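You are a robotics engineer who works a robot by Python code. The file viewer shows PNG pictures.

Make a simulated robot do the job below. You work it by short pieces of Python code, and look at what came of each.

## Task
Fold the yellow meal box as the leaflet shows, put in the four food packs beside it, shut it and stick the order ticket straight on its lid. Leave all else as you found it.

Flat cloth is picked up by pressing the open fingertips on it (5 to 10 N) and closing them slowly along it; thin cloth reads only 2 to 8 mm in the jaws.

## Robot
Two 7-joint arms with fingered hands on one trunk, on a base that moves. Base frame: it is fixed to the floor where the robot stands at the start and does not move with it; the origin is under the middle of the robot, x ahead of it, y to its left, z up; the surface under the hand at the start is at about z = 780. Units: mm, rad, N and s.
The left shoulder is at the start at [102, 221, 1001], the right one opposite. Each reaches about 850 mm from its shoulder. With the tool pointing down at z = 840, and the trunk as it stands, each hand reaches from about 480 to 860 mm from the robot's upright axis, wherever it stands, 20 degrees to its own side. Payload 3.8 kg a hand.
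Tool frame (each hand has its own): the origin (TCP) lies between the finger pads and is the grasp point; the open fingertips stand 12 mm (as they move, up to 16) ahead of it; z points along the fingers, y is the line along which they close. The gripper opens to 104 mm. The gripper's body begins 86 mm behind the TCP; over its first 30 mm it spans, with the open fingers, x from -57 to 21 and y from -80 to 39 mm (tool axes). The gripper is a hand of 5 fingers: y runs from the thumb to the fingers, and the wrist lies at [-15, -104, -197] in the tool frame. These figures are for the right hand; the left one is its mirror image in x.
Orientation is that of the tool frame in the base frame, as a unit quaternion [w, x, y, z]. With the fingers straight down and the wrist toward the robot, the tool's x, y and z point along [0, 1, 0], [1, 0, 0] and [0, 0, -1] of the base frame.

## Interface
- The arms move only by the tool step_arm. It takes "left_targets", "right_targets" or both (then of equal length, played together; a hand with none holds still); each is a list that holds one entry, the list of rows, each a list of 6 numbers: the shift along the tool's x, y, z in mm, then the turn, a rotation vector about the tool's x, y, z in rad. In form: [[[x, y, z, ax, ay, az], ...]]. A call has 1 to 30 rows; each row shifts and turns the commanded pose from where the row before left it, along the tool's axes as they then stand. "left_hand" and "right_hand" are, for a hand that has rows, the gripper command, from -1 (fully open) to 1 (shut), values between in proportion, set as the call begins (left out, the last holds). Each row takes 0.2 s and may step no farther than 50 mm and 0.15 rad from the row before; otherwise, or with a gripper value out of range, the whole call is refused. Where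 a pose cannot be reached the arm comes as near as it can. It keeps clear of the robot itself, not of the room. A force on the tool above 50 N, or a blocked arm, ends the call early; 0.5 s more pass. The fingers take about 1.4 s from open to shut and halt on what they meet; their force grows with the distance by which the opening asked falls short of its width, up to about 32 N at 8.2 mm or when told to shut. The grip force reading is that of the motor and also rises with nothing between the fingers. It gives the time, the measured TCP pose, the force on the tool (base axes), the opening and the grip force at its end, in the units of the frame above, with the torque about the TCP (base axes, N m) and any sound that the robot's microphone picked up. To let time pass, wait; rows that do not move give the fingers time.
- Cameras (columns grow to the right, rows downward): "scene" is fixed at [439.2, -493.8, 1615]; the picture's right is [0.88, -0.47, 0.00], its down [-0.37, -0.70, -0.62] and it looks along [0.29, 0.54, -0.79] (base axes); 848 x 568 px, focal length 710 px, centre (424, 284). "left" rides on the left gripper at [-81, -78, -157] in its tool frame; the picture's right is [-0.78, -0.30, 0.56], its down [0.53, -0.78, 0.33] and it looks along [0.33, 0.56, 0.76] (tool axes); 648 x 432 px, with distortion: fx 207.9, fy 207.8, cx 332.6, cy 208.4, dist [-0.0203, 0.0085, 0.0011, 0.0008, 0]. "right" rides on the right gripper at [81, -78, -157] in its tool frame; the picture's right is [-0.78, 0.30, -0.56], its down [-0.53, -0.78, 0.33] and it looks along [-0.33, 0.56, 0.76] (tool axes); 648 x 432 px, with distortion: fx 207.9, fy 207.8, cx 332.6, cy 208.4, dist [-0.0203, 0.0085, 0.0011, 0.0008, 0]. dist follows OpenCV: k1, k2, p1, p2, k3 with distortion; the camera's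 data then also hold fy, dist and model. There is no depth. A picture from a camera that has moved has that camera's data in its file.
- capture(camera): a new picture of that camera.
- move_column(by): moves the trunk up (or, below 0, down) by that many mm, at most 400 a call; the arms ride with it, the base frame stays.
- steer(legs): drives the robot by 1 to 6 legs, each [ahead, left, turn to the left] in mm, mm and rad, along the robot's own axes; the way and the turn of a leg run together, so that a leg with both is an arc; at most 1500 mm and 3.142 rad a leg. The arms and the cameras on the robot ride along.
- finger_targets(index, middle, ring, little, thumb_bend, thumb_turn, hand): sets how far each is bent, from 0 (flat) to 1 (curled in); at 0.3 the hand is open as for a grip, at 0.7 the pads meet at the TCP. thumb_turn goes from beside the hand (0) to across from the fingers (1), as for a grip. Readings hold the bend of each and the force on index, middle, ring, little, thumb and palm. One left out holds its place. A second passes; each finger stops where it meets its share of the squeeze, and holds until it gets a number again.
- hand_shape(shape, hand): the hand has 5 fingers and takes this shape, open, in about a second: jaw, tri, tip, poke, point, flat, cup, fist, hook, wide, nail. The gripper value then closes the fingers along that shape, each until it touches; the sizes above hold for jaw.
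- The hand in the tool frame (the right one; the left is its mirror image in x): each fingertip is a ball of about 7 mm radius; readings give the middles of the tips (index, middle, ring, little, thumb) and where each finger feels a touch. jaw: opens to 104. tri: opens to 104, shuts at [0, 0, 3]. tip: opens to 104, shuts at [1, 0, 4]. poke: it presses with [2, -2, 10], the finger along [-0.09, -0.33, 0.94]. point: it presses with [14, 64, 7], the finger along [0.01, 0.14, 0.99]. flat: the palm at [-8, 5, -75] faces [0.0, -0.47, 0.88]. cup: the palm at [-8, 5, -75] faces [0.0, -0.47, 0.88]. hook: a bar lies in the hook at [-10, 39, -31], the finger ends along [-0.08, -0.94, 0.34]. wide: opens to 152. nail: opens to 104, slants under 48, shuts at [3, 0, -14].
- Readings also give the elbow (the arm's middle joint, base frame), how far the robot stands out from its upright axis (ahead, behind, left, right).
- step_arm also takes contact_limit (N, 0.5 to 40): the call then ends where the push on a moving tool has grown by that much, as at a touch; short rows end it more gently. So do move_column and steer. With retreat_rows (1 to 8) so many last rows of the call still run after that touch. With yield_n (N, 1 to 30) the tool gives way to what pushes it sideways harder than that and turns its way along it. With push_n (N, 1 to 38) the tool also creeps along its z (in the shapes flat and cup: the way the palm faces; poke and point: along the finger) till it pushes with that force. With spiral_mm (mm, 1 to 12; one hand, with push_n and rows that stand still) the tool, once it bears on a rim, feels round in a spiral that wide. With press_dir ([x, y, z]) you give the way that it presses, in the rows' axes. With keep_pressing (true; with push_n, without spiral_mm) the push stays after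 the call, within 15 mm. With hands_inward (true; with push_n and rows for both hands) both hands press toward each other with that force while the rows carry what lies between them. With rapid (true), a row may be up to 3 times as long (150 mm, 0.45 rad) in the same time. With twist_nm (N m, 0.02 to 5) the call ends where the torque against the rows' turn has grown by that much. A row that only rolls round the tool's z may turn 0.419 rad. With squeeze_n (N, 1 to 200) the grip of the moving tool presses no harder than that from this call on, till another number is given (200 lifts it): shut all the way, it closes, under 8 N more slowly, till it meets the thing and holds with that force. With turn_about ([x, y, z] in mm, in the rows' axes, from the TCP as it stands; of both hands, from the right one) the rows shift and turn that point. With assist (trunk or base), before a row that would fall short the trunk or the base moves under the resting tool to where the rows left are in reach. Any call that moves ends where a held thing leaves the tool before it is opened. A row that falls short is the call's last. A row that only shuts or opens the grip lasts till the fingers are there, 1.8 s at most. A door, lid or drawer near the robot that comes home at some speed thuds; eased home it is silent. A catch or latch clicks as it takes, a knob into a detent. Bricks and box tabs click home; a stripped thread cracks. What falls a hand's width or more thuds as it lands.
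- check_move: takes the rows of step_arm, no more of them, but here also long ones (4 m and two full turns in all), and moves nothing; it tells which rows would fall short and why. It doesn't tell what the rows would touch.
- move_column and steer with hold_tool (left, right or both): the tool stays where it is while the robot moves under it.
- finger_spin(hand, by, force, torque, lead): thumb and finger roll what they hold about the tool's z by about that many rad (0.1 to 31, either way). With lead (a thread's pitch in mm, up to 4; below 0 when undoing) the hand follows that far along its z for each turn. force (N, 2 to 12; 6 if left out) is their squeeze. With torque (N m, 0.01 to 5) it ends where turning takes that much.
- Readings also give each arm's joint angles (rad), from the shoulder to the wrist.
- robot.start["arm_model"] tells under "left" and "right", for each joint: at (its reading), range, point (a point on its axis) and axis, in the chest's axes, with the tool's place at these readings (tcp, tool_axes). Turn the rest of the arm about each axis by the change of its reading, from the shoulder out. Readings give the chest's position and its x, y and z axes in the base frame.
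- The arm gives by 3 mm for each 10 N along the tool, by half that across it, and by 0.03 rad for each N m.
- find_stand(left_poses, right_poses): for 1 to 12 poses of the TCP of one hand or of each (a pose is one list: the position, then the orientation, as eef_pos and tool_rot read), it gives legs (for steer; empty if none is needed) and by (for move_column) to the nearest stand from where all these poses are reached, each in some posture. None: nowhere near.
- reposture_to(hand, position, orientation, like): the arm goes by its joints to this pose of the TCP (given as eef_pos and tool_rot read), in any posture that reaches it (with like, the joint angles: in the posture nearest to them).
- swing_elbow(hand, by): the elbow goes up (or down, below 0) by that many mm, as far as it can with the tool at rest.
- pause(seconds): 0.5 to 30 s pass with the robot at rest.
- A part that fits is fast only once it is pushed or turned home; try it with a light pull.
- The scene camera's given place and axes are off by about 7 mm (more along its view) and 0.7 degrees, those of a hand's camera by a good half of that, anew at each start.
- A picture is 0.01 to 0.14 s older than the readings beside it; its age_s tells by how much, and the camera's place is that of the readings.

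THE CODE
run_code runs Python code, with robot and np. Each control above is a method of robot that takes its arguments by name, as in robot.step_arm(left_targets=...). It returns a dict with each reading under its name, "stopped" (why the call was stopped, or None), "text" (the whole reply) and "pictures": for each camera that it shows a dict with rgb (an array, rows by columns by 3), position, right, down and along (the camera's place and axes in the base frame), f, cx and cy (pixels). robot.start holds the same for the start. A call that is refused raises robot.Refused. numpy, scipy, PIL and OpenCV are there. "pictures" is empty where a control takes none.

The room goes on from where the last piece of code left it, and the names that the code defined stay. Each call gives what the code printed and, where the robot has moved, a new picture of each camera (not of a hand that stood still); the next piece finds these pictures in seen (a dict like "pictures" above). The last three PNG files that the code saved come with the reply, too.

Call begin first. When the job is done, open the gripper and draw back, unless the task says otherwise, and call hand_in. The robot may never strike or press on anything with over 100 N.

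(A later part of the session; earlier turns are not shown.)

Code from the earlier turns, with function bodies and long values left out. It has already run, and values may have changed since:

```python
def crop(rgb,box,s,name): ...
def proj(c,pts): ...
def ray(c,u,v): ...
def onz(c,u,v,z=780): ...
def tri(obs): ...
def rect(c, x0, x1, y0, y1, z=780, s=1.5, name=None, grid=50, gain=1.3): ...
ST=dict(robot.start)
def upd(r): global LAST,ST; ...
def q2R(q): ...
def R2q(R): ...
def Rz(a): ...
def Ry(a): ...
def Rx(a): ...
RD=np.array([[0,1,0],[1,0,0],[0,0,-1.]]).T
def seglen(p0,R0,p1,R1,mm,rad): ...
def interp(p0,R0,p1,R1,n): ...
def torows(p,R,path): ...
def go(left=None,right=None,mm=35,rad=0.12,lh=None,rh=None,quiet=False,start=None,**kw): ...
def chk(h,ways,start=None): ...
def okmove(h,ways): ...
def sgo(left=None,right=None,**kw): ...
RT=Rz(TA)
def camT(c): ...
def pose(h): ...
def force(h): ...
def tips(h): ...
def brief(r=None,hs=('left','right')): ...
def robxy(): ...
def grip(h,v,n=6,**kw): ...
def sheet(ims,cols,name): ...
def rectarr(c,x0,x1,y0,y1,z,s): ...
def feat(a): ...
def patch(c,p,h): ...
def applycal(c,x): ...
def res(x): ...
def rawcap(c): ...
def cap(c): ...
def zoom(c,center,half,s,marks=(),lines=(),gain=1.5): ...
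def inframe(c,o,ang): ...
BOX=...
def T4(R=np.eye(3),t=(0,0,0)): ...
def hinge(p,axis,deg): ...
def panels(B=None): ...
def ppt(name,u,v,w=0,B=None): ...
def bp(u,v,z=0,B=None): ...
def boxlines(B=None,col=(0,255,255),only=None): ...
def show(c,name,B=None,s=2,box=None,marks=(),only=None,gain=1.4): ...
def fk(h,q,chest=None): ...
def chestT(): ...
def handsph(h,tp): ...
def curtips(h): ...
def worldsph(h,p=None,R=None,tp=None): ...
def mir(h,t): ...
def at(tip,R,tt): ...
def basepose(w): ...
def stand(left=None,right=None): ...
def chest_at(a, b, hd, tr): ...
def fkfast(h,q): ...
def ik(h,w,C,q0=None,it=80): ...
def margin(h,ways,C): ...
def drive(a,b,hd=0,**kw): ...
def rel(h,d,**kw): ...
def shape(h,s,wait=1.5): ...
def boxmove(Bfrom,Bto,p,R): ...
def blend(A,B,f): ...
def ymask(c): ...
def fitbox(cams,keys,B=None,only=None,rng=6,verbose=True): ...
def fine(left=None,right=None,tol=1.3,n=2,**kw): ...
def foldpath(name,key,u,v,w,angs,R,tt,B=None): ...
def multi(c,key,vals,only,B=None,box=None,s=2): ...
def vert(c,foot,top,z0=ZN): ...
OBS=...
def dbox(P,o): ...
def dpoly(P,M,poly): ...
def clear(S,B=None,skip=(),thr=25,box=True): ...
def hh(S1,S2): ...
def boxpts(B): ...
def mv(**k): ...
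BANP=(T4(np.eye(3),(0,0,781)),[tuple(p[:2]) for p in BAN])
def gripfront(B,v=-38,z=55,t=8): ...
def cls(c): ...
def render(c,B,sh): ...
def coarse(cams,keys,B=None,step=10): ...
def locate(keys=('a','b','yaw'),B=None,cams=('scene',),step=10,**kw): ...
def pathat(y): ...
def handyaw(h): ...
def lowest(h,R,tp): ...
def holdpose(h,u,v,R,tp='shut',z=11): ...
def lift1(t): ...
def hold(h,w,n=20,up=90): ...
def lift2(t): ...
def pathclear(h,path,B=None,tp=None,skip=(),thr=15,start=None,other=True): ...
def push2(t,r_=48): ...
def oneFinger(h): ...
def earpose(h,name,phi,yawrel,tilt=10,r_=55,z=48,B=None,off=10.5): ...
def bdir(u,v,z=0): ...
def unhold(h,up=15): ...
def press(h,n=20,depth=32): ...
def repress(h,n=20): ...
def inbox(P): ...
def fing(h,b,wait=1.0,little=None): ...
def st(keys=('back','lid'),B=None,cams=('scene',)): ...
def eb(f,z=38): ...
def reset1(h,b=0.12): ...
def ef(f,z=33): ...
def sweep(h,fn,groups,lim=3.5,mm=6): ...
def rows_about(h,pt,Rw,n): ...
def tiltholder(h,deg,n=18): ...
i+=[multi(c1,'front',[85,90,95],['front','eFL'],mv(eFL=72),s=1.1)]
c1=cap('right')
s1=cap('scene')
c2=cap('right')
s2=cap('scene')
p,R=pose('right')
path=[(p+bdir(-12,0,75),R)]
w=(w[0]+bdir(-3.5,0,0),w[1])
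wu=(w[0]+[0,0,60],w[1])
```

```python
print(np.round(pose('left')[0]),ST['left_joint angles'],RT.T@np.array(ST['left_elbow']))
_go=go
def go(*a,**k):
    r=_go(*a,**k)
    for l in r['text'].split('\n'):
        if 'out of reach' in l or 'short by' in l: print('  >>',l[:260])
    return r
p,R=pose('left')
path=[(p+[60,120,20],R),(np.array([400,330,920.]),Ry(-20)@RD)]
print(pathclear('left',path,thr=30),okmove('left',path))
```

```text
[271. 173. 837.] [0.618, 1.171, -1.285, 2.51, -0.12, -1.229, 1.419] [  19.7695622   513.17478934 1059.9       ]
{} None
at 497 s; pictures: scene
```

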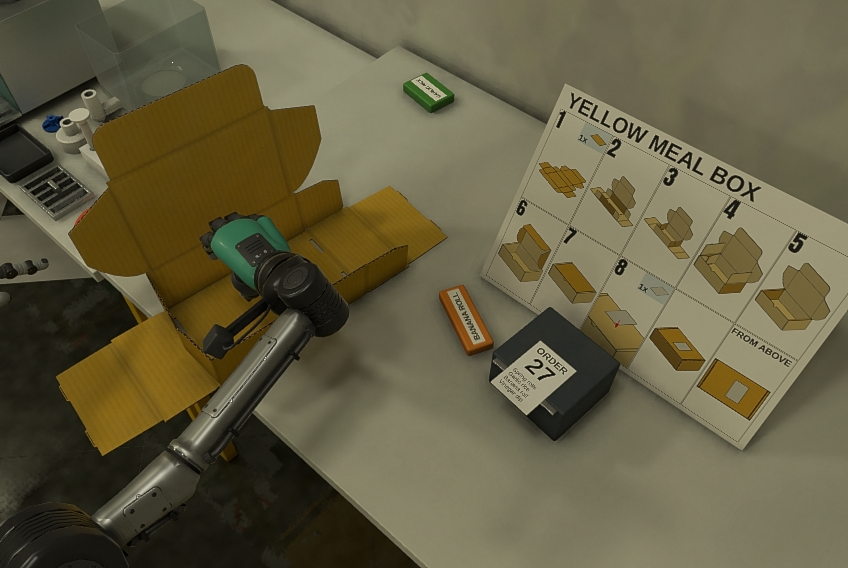

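```python
path=[(p+[60,120,20],R),(np.array([400,450,930.]),Ry(-20)@RD)]
print(pathclear('left',path,thr=30)); sgo(left=path,quiet=True)
p,R=pose('right'); sgo(right=(wu[0]+[-55,55,10],wu[1]),quiet=True)
drive(-45,-20)
print(np.round(pose('left')[0]),[clear(worldsph('left'),pathat(y),thr=40) for y in range(80,-30,-15)])
print(pathclear('right',[wu,w]),okmove('right',[wu,w]+[gripfront(pathat(y),t=6)[:1]+(Rz(y-6)@Ry(-6)@RD,) for y in range(70,-30,-14)]))
go(right=wu,quiet=True); fine(right=wu); go(right=w,mm=12,quiet=True); fine(right=w)
r=grip('right',1.0,8,squeeze_n=22); brief(r,('right',))
```

```text
{}
at [-43.3 -22.8   0.2] None
[451. 396. 930.] [{}, {}, {}, {}, {}, {}, {}, {}]
{} None
  ! right off by 3.2 mm 0.3 deg
t 508.9 stopped: None
  right [ 570.5 -136.6  835.8] z [ 0.02  0.11 -0.99] y [0.15 0.98 0.11] F [ 0.7  0.3 -0.1] w 0.0 ff [10.3, 6.3, 1.9, 0.0, 18.6, 0.0]
at 509 s; pictures: scene, right, left
```

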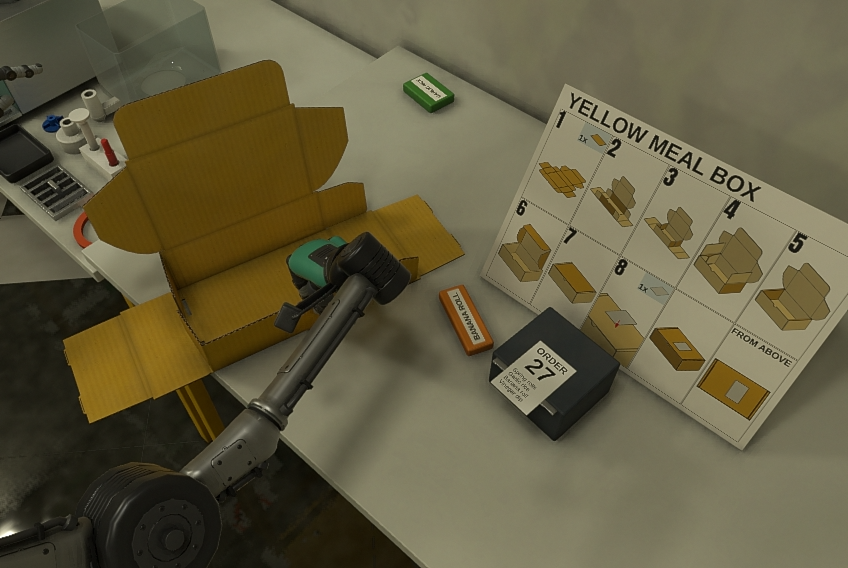

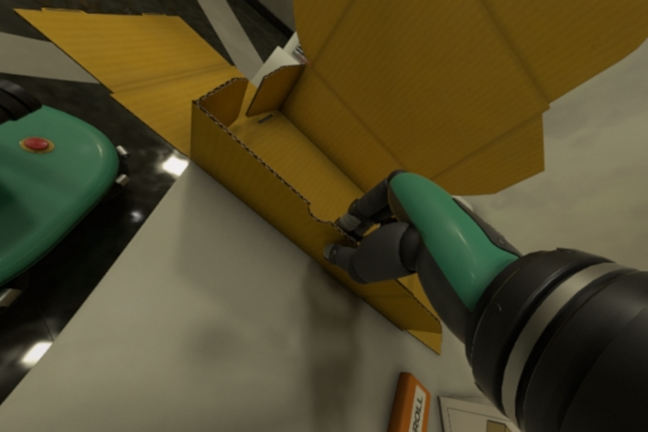

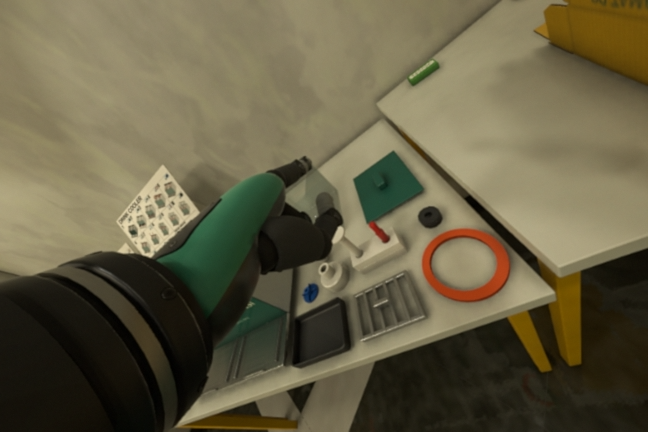

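```python
BOX.update(locate(('a','b','yaw','back'),mv(yaw=72,a=550,b=-50)))
off=handyaw('right')-BOX['yaw']; print(off)
keys=[mv(a=520,b=-10,yaw=-28),mv(a=490,b=0,yaw=10),mv(a=470,b=0,yaw=40),mv(a=475,b=-5,yaw=62),mv()]
def grippos(B): return bp(-83,-38,55,B)
for y in(66,58,48,36,24,12,0,-14,-28):
    Bn=pathat(y)
    r=go(right=(grippos(Bn),Rz(y+off)@Ry(-6)@RD),mm=6,rad=0.03,quiet=True)
    if r['stopped']: break
    upd(robot.pause(seconds=0.7))
    BOX.update(locate(('a','b','yaw','back'),Bn,verbose=False)); P=boxpts(BOX)
    print({k:round(BOX[k],1) for k in('a','b','yaw','back')},'hand',round(handyaw('right')),'ban',round(dpoly(P,*BANP).min()),np.round(force('right'),1))
    if abs(BOX['yaw']-y)>9: break
show(cap('scene'),'a.png',box=(0,0,520,520),s=2)
```

```text
{'a': 559.6, 'b': -45.3, 'yaw': 71.6, 'back': 83.3} n 153 med 0.3
9.982107192562154
{'a': 518.5, 'b': -25.1, 'yaw': 60.7, 'back': 84.0} hand 76 ban 10 [ 0.1 -0.   2.8]
{'a': 482.2, 'b': -8.6, 'yaw': 53.6, 'back': 84.7} hand 68 ban 31 [ 1.2 -0.3  5.4]
{'a': 471.0, 'b': -5.0, 'yaw': 48.2, 'back': 84.8} hand 58 ban 47 [ 0.8 -0.8  2.9]
{'a': 467.4, 'b': 0.6, 'yaw': 38.9, 'back': 85.2} hand 46 ban 48 [-0.3  0.2  3.3]
  ! right off by 5.0 mm 0.4 deg
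{'a': 477.5, 'b': 1.1, 'yaw': 28.1, 'back': 85.2} hand 34 ban 40 [0.6 0.1 1.6]
{'a': 479.2, 'b': 3.9, 'yaw': 17.9, 'back': 85.0} hand 22 ban 62 [ 0.8 -1.6  5.4]
{'a': 490.1, 'b': 5.6, 'yaw': 8.2, 'back': 84.9} hand 10 ban 82 [0.1 0.7 3.3]
{'a': 505.1, 'b': 5.1, 'yaw': -6.3, 'back': 84.5} hand -4 ban 124 [0.5 1.1 3.4]
{'a': 516.9, 'b': -2.1, 'yaw': -20.4, 'back': 84.1} hand -18 ban 176 [-1.2 -0.3  3.9]
at 534 s; pictures: scene, right, a.png
```

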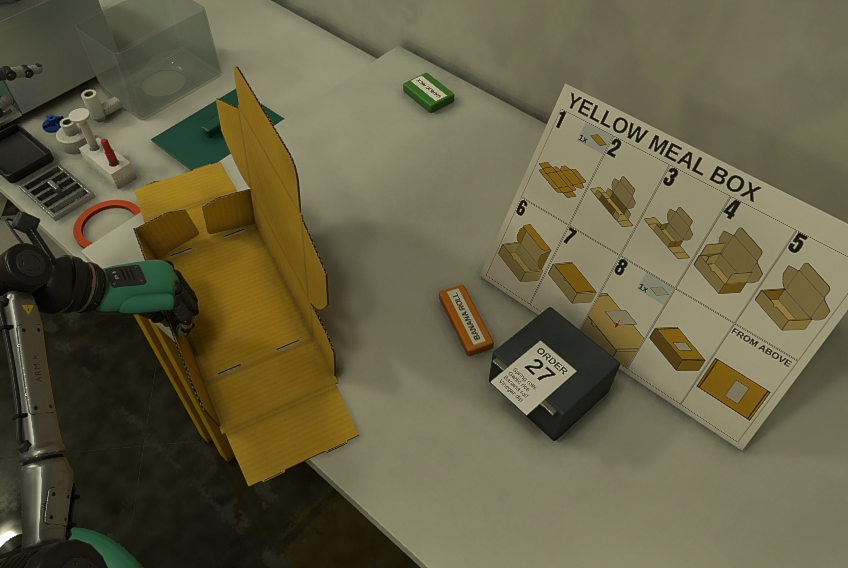

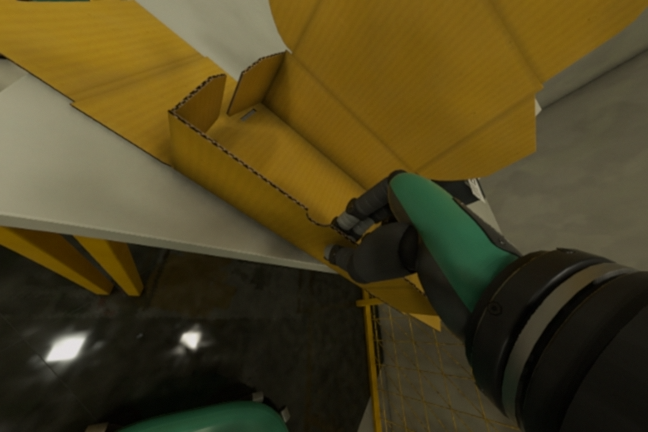

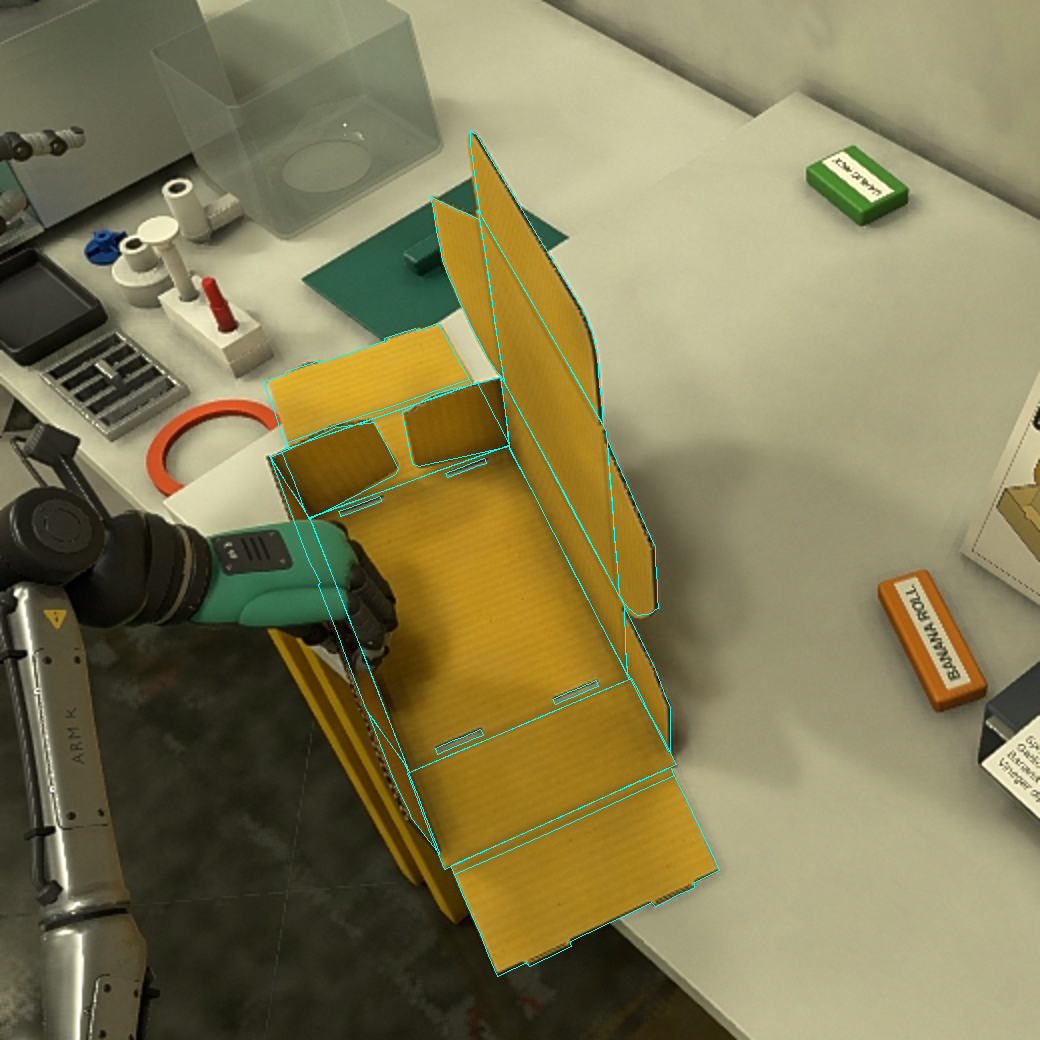

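```python
grip('right',0.15,7,squeeze_n=200)
p,R=pose('right'); sgo(right=[(p+[0,0,70],R),(np.array([430,-330,930.]),Rz(40)@Ry(-15)@RD)],mm=20,quiet=True)
oneFinger('right'); reset1('right')
upd(robot.hand_shape(shape='jaw',hand='left'))
BOX.update(locate(('a','b','yaw','back'),cams=('scene',))); BOX['front']=82
Rh=Rz(BOX['yaw'])@Ry(-15)@RD
hw=at(bp(-37,-30,11),Rh,[0,-43,3])
def ebr(f,z=36): return earpose('right','eBR',f,90+22-25*np.clip(f/110,0,1.15),tilt=11,r_=56,z=z,B=mv(back=88))
def efr(f,z=33): return earpose('right','eFR',f,90-15+20*np.clip(f/110,0,1.15),tilt=12,r_=57,z=z,B=mv(front=87))
SH=worldsph('left',*hw,'jaw')
for fn,nm in((ebr,'eBR'),(efr,'eFR')):
  for f in(-22,0,60,128):
    S=worldsph('right',*fn(f)); print(nm,f,np.round(fn(f)[0]),clear(S,mv(**{nm:max(f,0)}),thr=25),hh(S,SH))
for a,b,tr in[(-45,-20,250),(-45,-120,250),(0,-150,250),(0,-220,250),(40,-180,250),(-20,-160,190)]:
    C=chest_at(a,b,0,tr); print(a,b,tr,[round(float(margin('right',[w],C)),2) for w in[ebr(-22),ebr(60),ebr(128),efr(-22),efr(128)]],round(float(margin('left',[hw],C)),2))
```

```text
[[11.2, 91.6, -18.1], [-10.3, -7.3, -56.6], [-25.0, -10.0, -63.4], [-36.7, -10.1, -66.1], [17.9, 30.4, -27.1]] [0.05, 1.0, 1.0, 1.0, 0.99, 0.87]
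[8.8, 83.1, -11.6]
{'a': 516.1, 'b': -1.1, 'yaw': -20.4, 'back': 83.9} n 114 med 0.46
eBR -22 [ 573. -276.  789.] {'eBR': 19} 127
eBR 0 [ 551. -277.  789.] {'eBR': -1} 129
eBR 60 [ 488. -241.  791.] {'eBR': 0} 109
eBR 128 [ 483. -174.  792.] {'eBR': 3, 'dR': 18} 51
eFR -22 [ 314. -190.  784.] {'eFR': 19} 94
eFR 0 [ 330. -205.  785.] {'eFR': -1} 101
eFR 60 [ 402. -211.  788.] {'eFR': 0} 112
eFR 128 [ 448. -157.  788.] {'eFR': 3} 55
-45 -20 250 [-0.13, 0.65, 0.95, 0.32, 0.85] 0.75
-45 -120 250 [-0.05, 0.76, 0.92, 0.29, 0.91] 0.7
0 -150 250 [0.26, 0.88, 0.77, 0.19, 0.79] 0.52
0 -220 250 [0.27, 0.89, 0.8, 0.26, 0.79] 0.52
40 -180 250 [0.57, 0.76, 0.65, 0.12, 0.66] 0.38
-20 -160 190 [0.47, 0.79, 0.64, 0.02, 0.65] 0.38
at 551 s; pictures: scene, right, left
```

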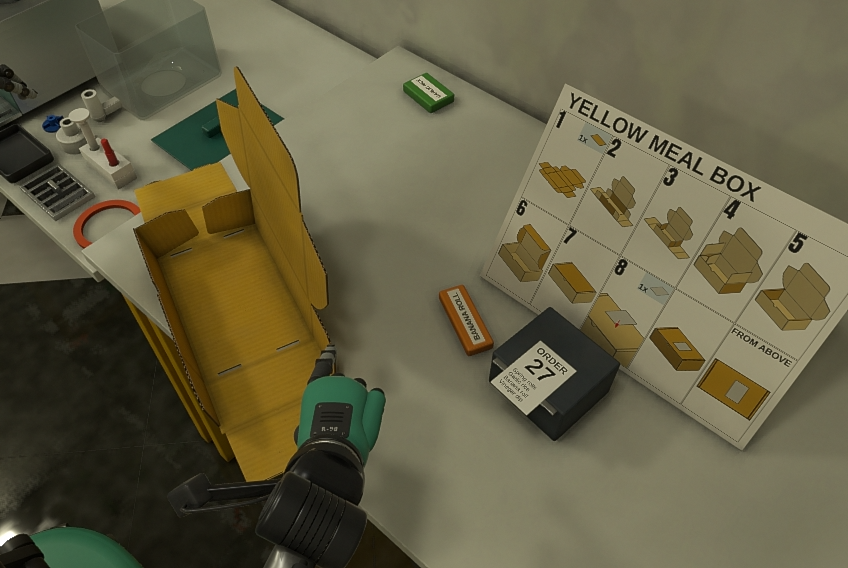

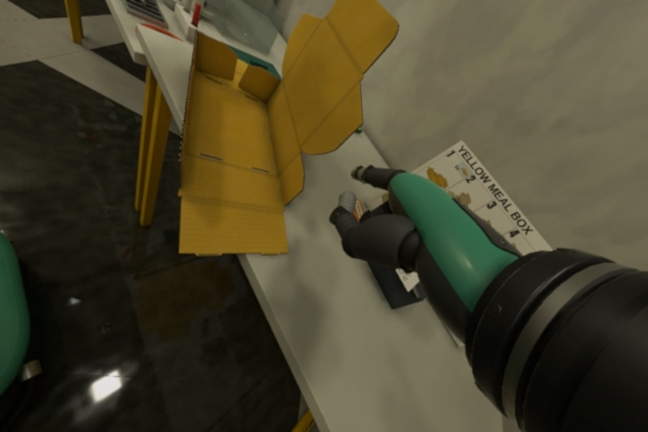

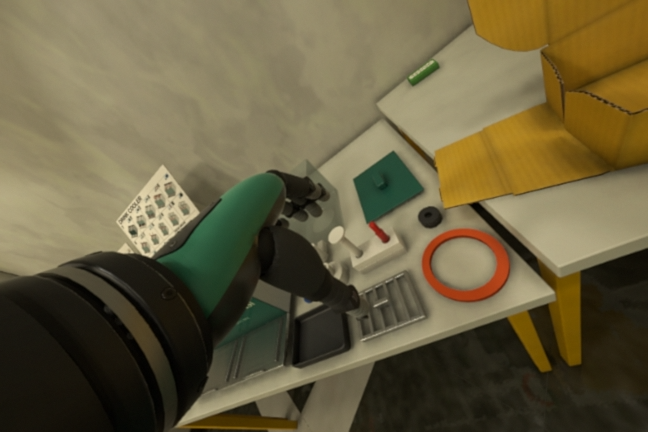

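```python
drive(10,-150)
w1=(hw[0]+[0,0,16],Rh); path=[(hw[0]+bdir(-15,0,130),Rh),w1]
grip('left',-0.35,6)
print(pathclear('left',path,thr=20),okmove('left',path))
sgo(left=path,mm=20,quiet=True); fine(left=w1)
press('left',18)
fing('left',0.245,little=0.4); fing('left',0.245,0.5,little=0.4); print(ST['left_bend'],inbox(tips('left')).round().tolist())
repress('left',18)
BOX.update(st(('back',),cams=('scene','right')))
w=ebr(-24); path=[(w[0]+bdir(10,-30,60),w[1]),w]
print(pathclear('right',path,thr=25),okmove('right',path+[ebr(f) for f in(0,60,128)]))
```

```text
at [   8.9 -148.5    0. ] None
{'front': 6, 'base': 18, 'table': 20} None
t 565.3 stopped: None
  left [507.9 -31.  805.3] z [ 0.24 -0.09 -0.97] y [ 0.91 -0.34  0.25] F [-1.6  1.1 18.5] w 71.3 ff [0.0, 0.0, 0.0, 0.0, 18.8, 0.1]
[0.24, 0.24, 0.24, 0.4, 0.55, 0.99] [[67.0, -37.0, 42.0], [69.0, -19.0, 40.0], [68.0, -3.0, 44.0], [46.0, 12.0, 51.0], [-37.0, -30.0, 12.0]]
t 570.5 stopped: None
  left [507.8 -30.7 805.3] z [ 0.24 -0.09 -0.97] y [ 0.91 -0.34  0.25] F [-1.3  1.7 17. ] w 94.6 ff [0.0, 0.1, 0.0, 0.0, 17.6, 0.0]
{'a': 518.2, 'b': -2.2, 'yaw': -20.4, 'back': 84.4} n 203 med 0.55
{'eBR': 21} None
at 571 s; pictures: scene, right, left
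```

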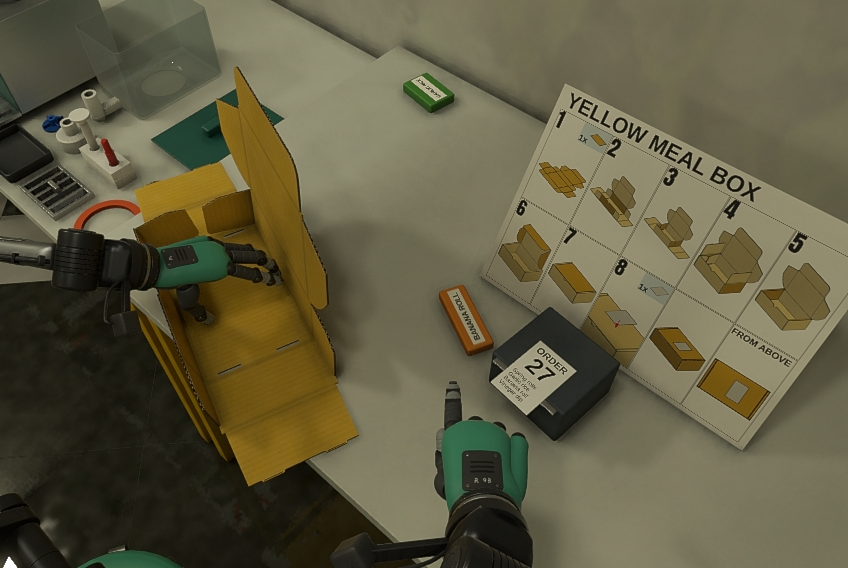

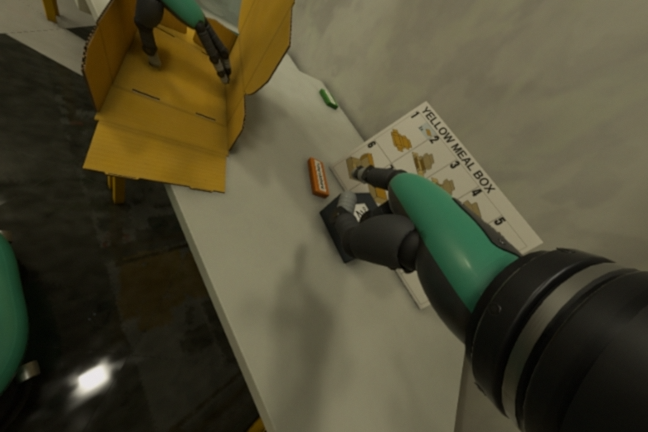

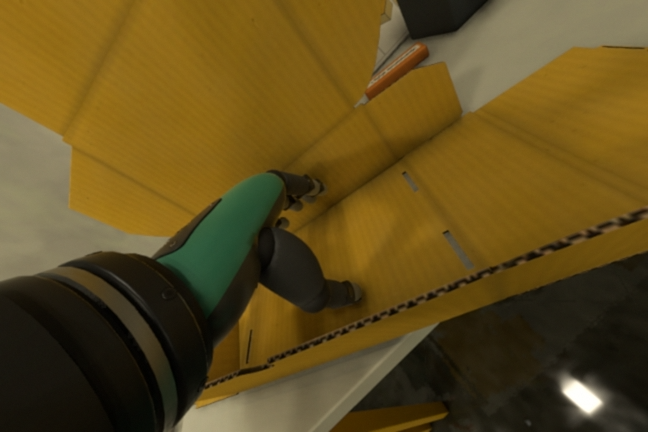

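```python
sgo(right=path,mm=20,quiet=True); fine(right=w)
ok=sweep('right',ebr,[(-12,-2,8),(16,24),(32,42),(52,62),(72,84),(96,108),(118,127)],lim=2.5)
c1=cap('left'); s1=cap('scene')
if ok:
    sweep('right',ebr,[(116,104,92,80,68)],mm=8); rel('right',bdir(0,-40,10),quiet=True)
BOX.update(st(('back',)))
c2=cap('left'); s2=cap('scene')
sheet([multi(c1,'eBR',[110,120,130],['eBR'],box=(290,40,510,260),s=2.8),multi(s1,'eBR',[110,120,130],['eBR'],box=(240,270,380,400),s=4.6),multi(c2,'eBR',[80,85,90],['eBR'],box=(290,40,510,260),s=2.8),multi(s2,'eBR',[80,85,90],['eBR'],box=(240,270,380,400),s=4.6)],2,'a.png')
```

```text
8 [-0.1 -0.6 -0.5] [0.8, 0.0, 0.0, 0.1, 0.0, 0.0] [9.6, 85.9, -14.3]
24 [ 0.9 -1.4  0.3] [1.1, 0.0, 0.0, 0.1, 0.0, 0.0] [11.8, 83.1, -11.8]
42 [ 2.3 -0.3 -1. ] [1.5, 0.0, 0.0, 0.1, 0.0, 0.0] [3.1, 90.5, -19.2]
62 [ 1.2 -1.  -1.2] [1.0, 0.0, 0.0, 0.0, 0.1, 0.1] [4.5, 92.8, -18.2]
84 [-0.4 -0.5 -0.2] [0.9, 0.0, 0.0, 0.0, 0.0, 0.0] [4.5, 92.8, -18.2]
108 [-1.1 -1.4  0.4] [0.7, 0.0, 0.1, 0.0, 0.1, 0.1] [5.1, 92.4, -19.8]
127 [-0.8 -1.   0.6] [0.9, 0.1, 0.1, 0.0, 0.0, 0.0] [3.1, 90.4, -18.5]
68 [-0.1  0.5 -0.6] [0.1, 0.0, 0.1, 0.1, 0.0, 0.0] [-1.3, 98.6, -28.5]
{'a': 517.9, 'b': -2.9, 'yaw': -20.5, 'back': 86.2} n 130 med 0.51
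at 590 s; pictures: scene, right, a.png
```

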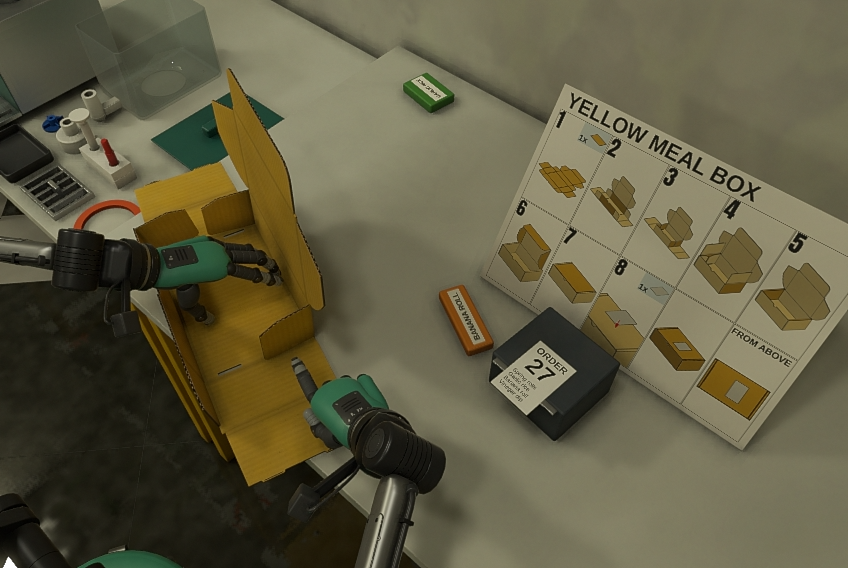

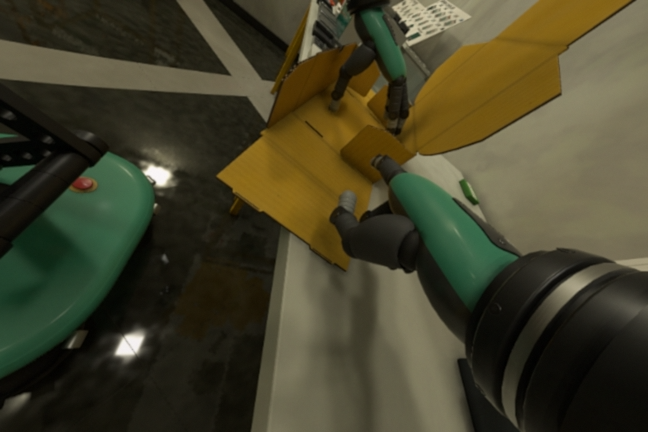

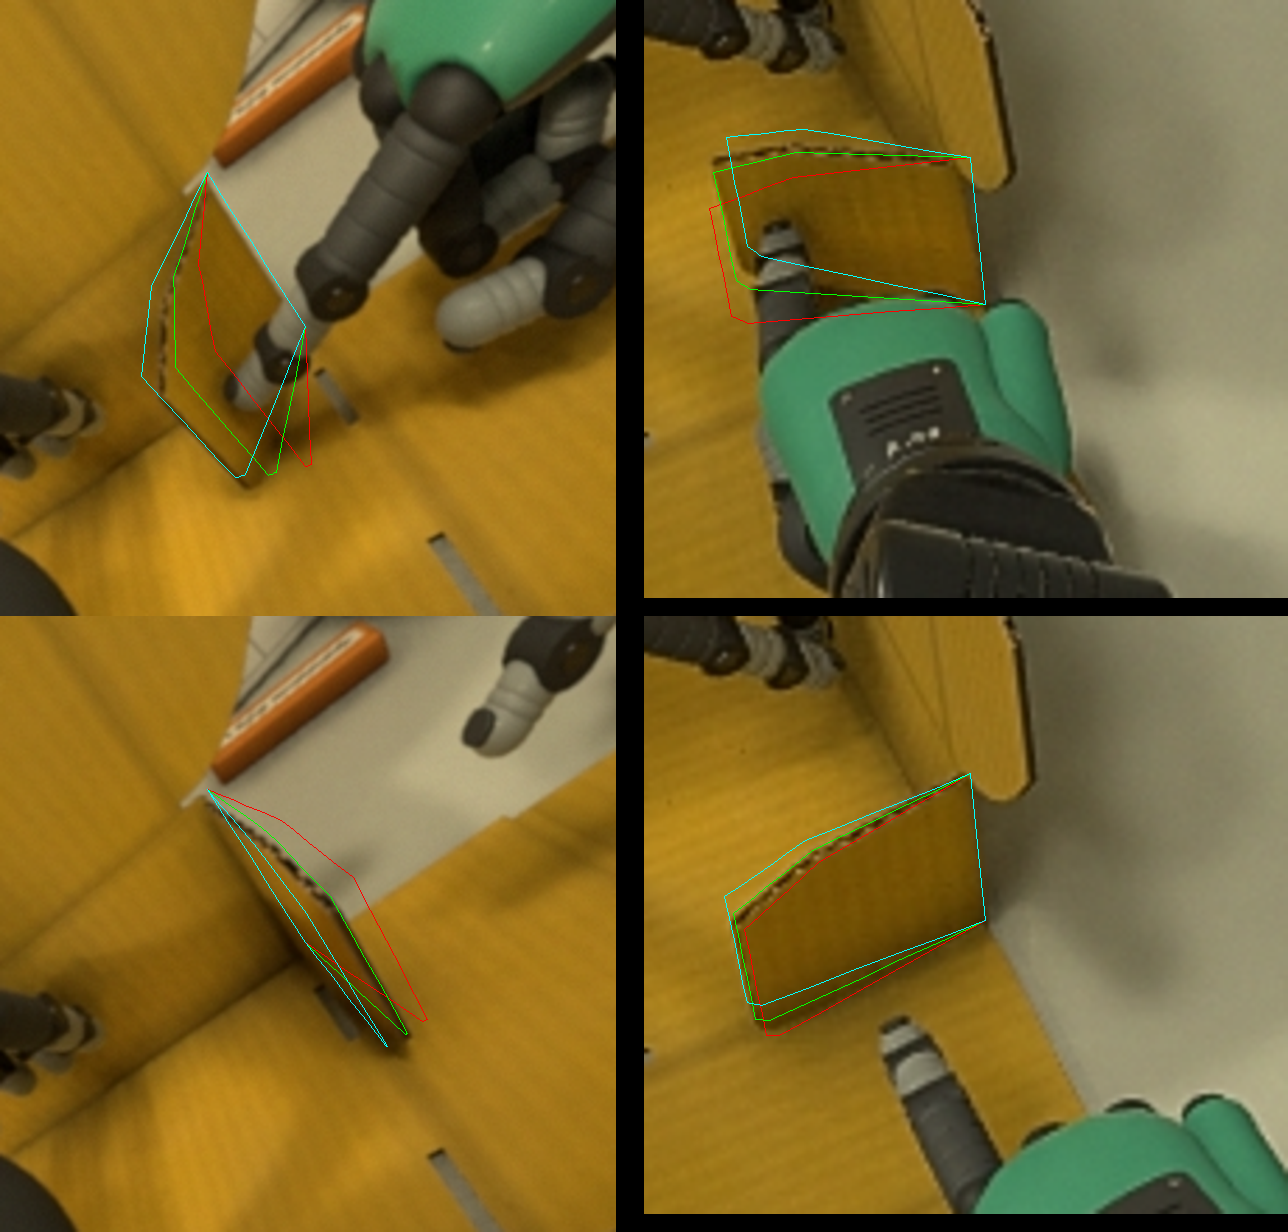

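```python
BOX['eBR']=85
rel('right',bdir(0,-30,10),quiet=True); reset1('right')
tiltholder('left',7); tiltholder('left',6.5)
BOX.update(st(('back',)))
w=efr(-26); path=[(w[0]+bdir(0,-60,10),w[1]),w]
print(pathclear('right',path,thr=25),okmove('right',path+[efr(f) for f in(0,60,128)]),[hh(worldsph('left'),worldsph('right',*efr(f))) for f in(-26,0,60,128)])
sgo(right=path,mm=20,quiet=True); fine(right=w)
ok=sweep('right',efr,[(-14,-2,8),(16,24),(32,42),(52,62),(72,84),(96,108),(118,127)],lim=2.5)
c1=cap('left'); s1=cap('scene')
if ok:
    sweep('right',efr,[(116,104,92,80,68)],mm=8); rel('right',bdir(0,-40,10),quiet=True)
BOX.update(st(('back',)))
c2=cap('left'); s2=cap('scene')
sheet([multi(c1,'eFR',[110,120,130],['eFR'],box=(290,80,510,300),s=2.8),multi(s1,'eFR',[110,120,130],['eFR'],box=(160,300,300,430),s=4.6),multi(c2,'eFR',[80,85,90],['eFR'],box=(290,80,510,300),s=2.8),multi(s2,'eFR',[80,85,90],['eFR'],box=(160,300,300,430),s=4.6)],2,'a.png')
```

```text
! right off by 4.5 mm 0.2 deg
[9.0, 81.3, -9.1]
t 597.7 stopped: None
  left [504.2 -29.1 810.3] z [ 0.34 -0.13 -0.93] y [ 0.87 -0.33  0.36] F [-3.2  2.9 19.5] w 94.2 ff [0.0, 0.0, 0.2, 0.0, 18.1, 0.0]
t 601.3 stopped: None
  left [502.1 -28.1 814.4] z [ 0.43 -0.16 -0.89] y [ 0.83 -0.31  0.46] F [-5.   3.2 16.3] w 93.3 ff [0.0, 0.1, 0.1, 0.0, 16.5, 0.0]
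{'a': 517.9, 'b': -3.3, 'yaw': -20.5, 'back': 86.2} n 121 med 0.41
{'eFR': 22} None [83, 99, 114, 54]
8 [-1.3 -0.5  0.1] [0.8, 0.1, 0.1, 0.0, 0.0, 0.0] [10.5, 86.4, -13.1]
24 [-1.3 -0.5 -0.3] [1.3, 0.0, 0.0, 0.0, 0.0, 0.0] [9.4, 87.0, -15.0]
42 [-0.7 -0.4  0.1] [1.0, 0.0, 0.1, 0.1, 0.1, 0.0] [2.4, 87.8, -16.2]
62 [-1.7 -1.6 -0.4] [1.4, 0.0, 0.0, 0.0, 0.1, 0.0] [16.9, 88.2, -16.1]
84 [-1.1 -0.9  0. ] [0.7, 0.1, 0.1, 0.0, 0.0, 0.0] [16.9, 88.2, -16.1]
  ! right off by 3.3 mm 0.3 deg
108 [-0.1 -0.1 -1.2] [0.8, 0.1, 0.0, 0.1, 0.1, 0.1] [22.9, 91.1, -19.1]
  ! right off by 3.2 mm 0.3 deg
127 [-0.4 -0.8  0.8] [1.1, 0.0, 0.0, 0.1, 0.0, 0.0] [22.9, 91.1, -19.1]
68 [-0.1 -0.2  0. ] [0.1, 0.1, 0.0, 0.1, 0.1, 0.0] [39.5, 88.2, -21.9]
{'a': 518.2, 'b': -3.4, 'yaw': -20.5, 'back': 86.2} n 129 med 0.3
at 618 s; pictures: scene, right, left, a.png
```

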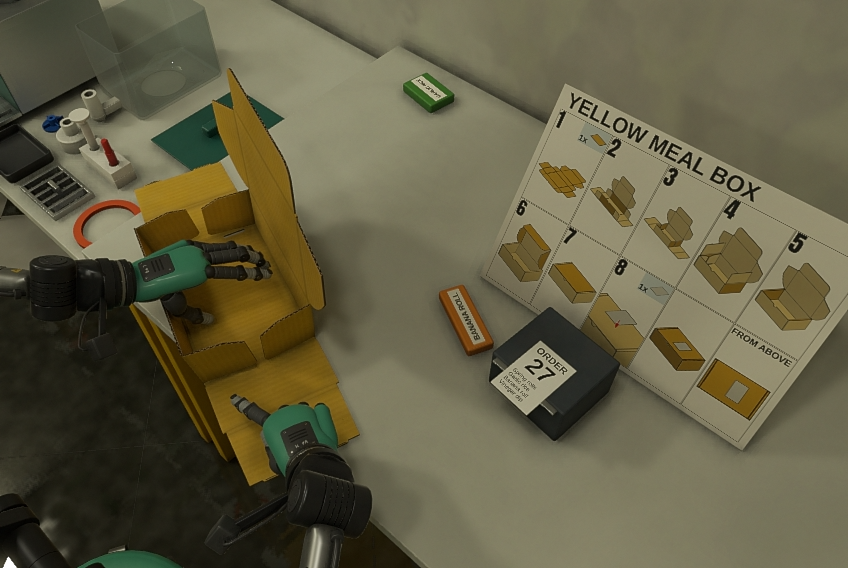

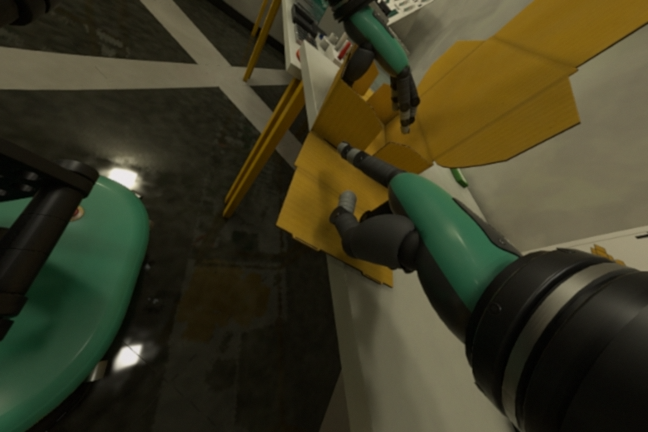

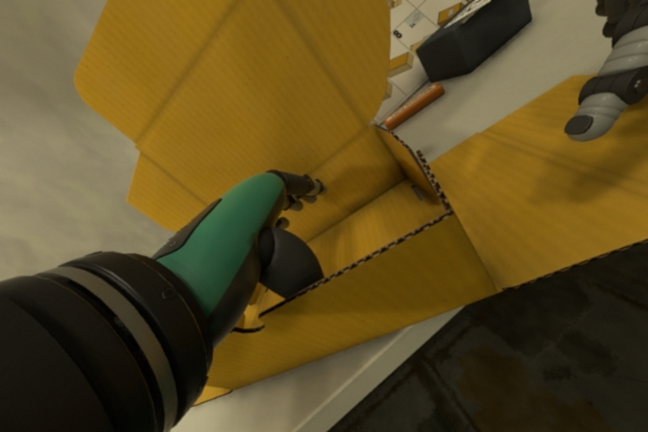

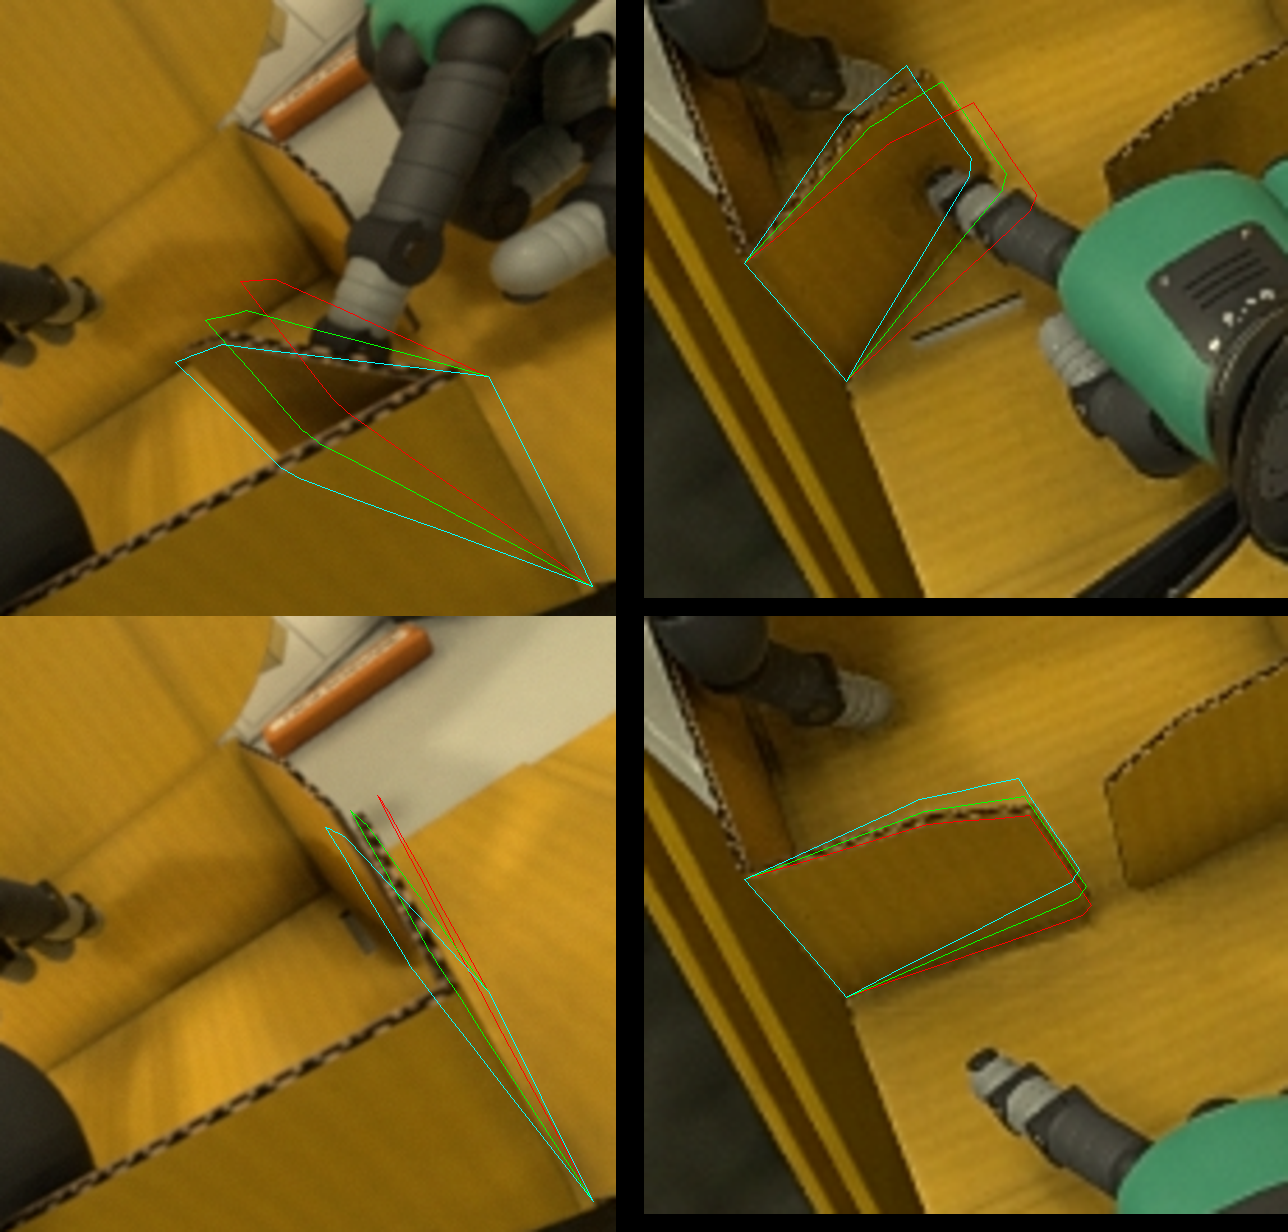

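```python
BOX['eFR']=84; BOX['front']=85
p,R=pose('right'); go(right=(p+bdir(-20,-70,50),R),quiet=True)
upd(robot.hand_shape(shape='flat',hand='right'))
p,R=pose('left'); go(left=(p+bdir(6,0,22),R),mm=6,quiet=True)
Rh=Rz(BOX['yaw'])@Ry(-10)@RD
go(left=(bp(5,-10,45),Rh),mm=10,lh=1.0,squeeze_n=5,quiet=True); grip('left',1.0,5)
hw=at(bp(-8,40,11),Rh,[0,-7,3]); w1=(hw[0]+[0,0,16],Rh)
print(pathclear('left',[w1],thr=20))
go(left=w1,mm=12,quiet=True); fine(left=w1); press('left',18)
BOX.update(st(('back','lid'),cams=('scene','right')))
cs=[cap('scene'),cap('left'),cap('right')]
sheet([multi(cs[0],'front',[82,86,90],['front','back'],box=(110,170,370,400),s=2.6),multi(cs[1],'front',[82,86,90],['front'],s=1.1),show(cs[2],None,s=1.1)],2,'a.png')
```

```text
! right off by 3.6 mm 0.3 deg
  ! left off by 9.8 mm 0.9 deg
{'base': 18}
t 629.7 stopped: None
  left [529.5  31.9 795.3] z [ 0.16 -0.06 -0.98] y [ 0.92 -0.35  0.17] F [-4.   2.8 16.3] w 0.2 ff [0.0, 0.0, 0.0, 0.1, 21.7, 0.1]
{'a': 518.8, 'b': -1.5, 'yaw': -20.4, 'back': 86.9, 'lid': 0.2} n 298 med 0.61
at 630 s; pictures: scene, right, left, a.png
```

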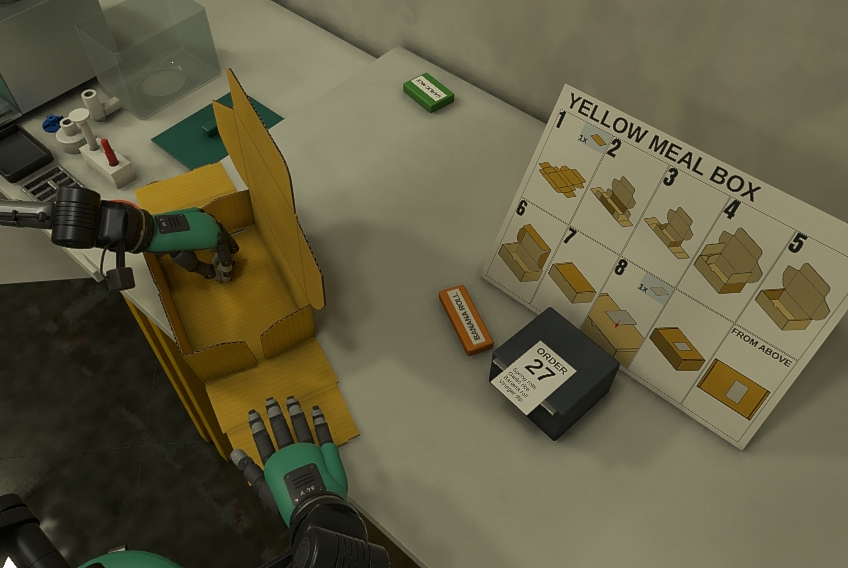

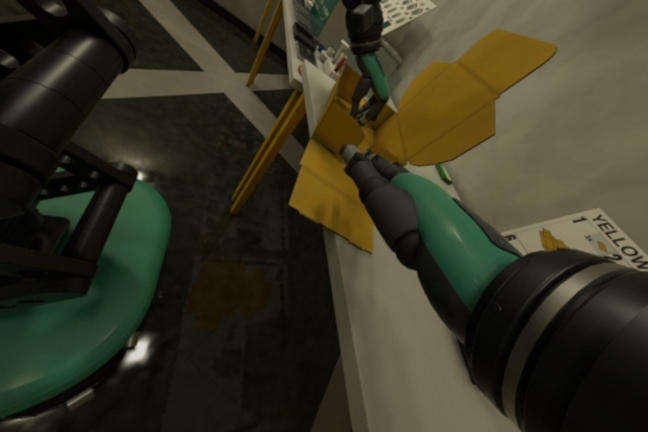

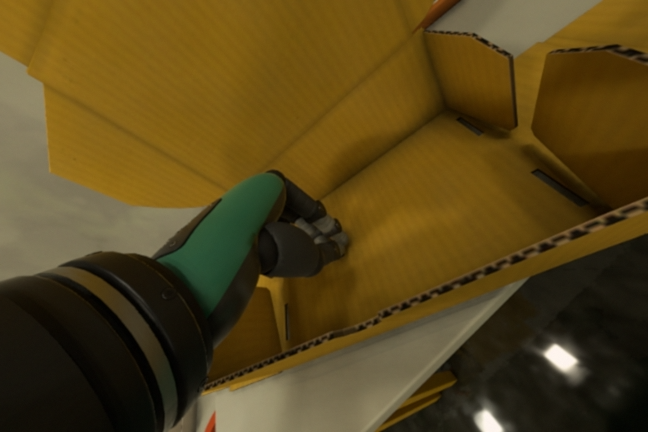

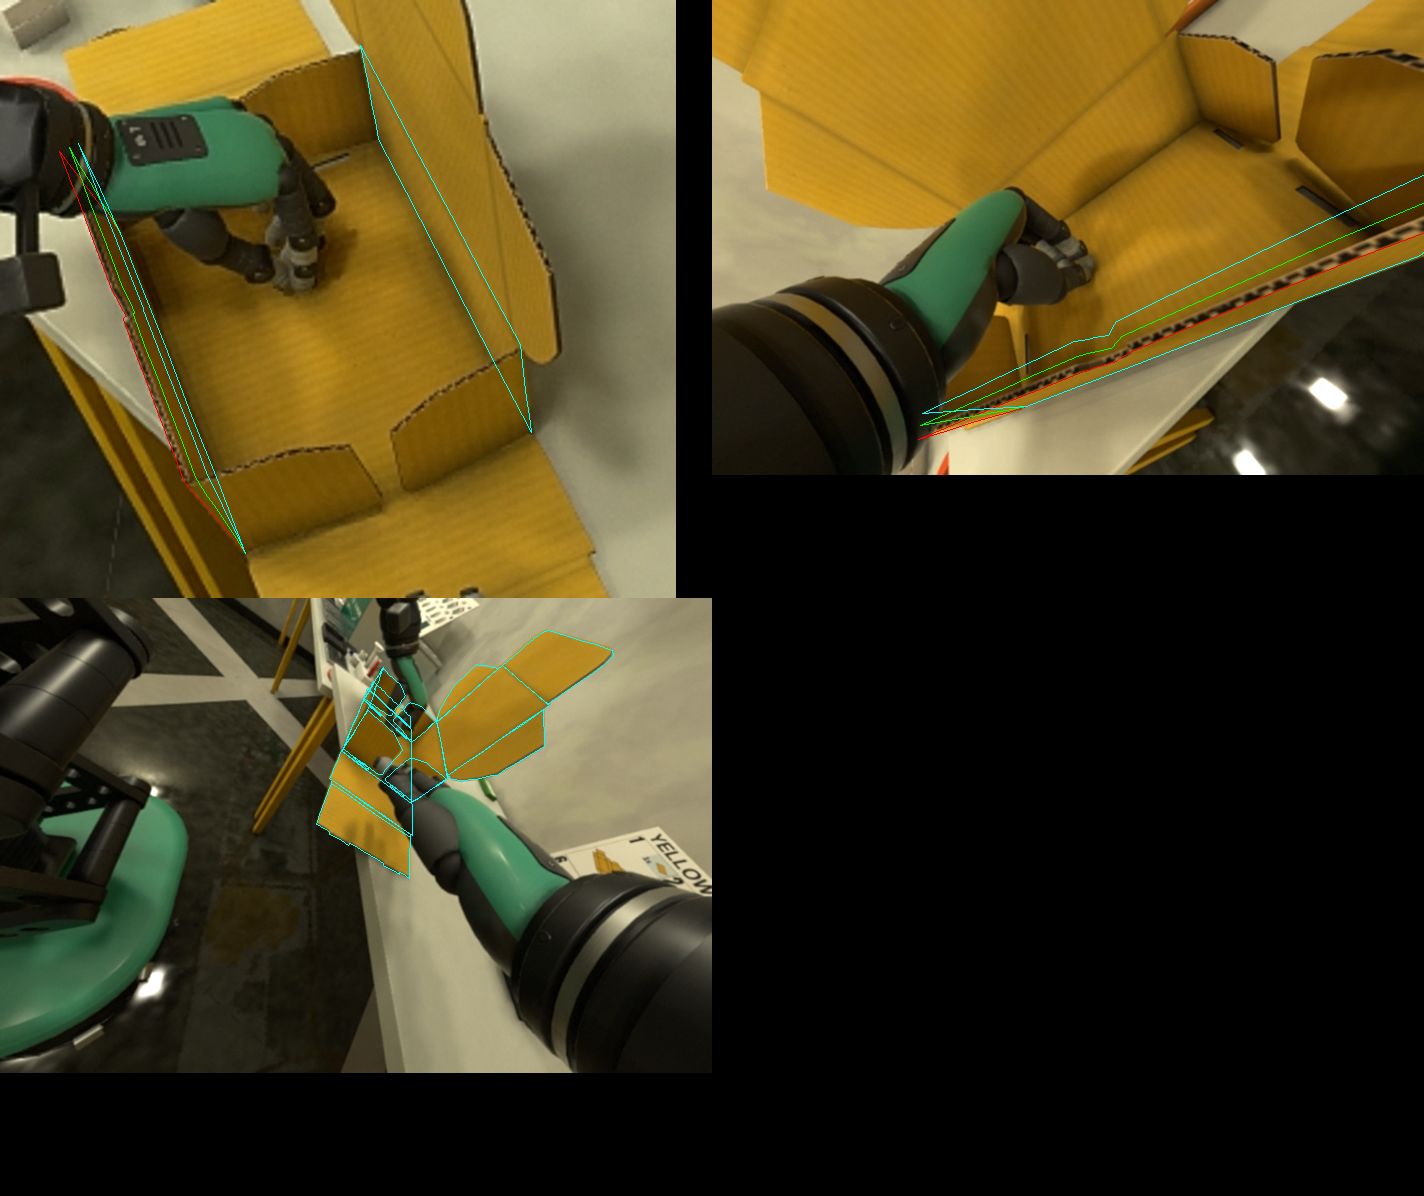

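```python
BOX['front']=84
p,R=pose('right'); sgo(right=(p+[-40,-70,40],Rz(55)@Ry(-14)@RD),quiet=True)
p,R=pose('left'); go(left=[(p+bdir(0,0,25),R),(p+bdir(-10,0,115),R)],mm=12,quiet=True)
grip('left',0.1,6,squeeze_n=200)
BOX.update(st(('back',)))
Rg=Rz(BOX['yaw']-7)@Ry(-3)@RD
w=(bp(-84,38,55),Rg); wu=(w[0]+[0,0,55],Rg)
print(pathclear('left',[wu,w],thr=12),okmove('left',[wu,w]))
sgo(left=wu,mm=15,quiet=True); fine(left=wu); go(left=w,mm=12,quiet=True); fine(left=w)
r=grip('left',1.0,8,squeeze_n=22); brief(r,('left',))
BOX.update(st(('back',)))
Bt=mv(a=472,b=-30,yaw=0)
print(okmove('left',(bp(-82,38,55,Bt),Rz(-3)@Ry(-3)@RD)))
```

```text
! left off by 10.1 mm 0.0 deg
{'a': 518.2, 'b': -3.2, 'yaw': -20.3, 'back': 86.8} n 120 med 0.38
{} None
t 643.9 stopped: None
  left [452.4  61.9 834.8] z [ 0.05 -0.03 -1.  ] y [ 0.88 -0.46  0.06] F [-0.4  0.6 -0.1] w 0.0 ff [13.9, 6.8, 0.7, 0.0, 18.8, 0.0]
{'a': 524.3, 'b': 8.2, 'yaw': -12.0, 'back': 86.6} n 183 med 0.49
None
at 644 s; pictures: scene, right, left
```

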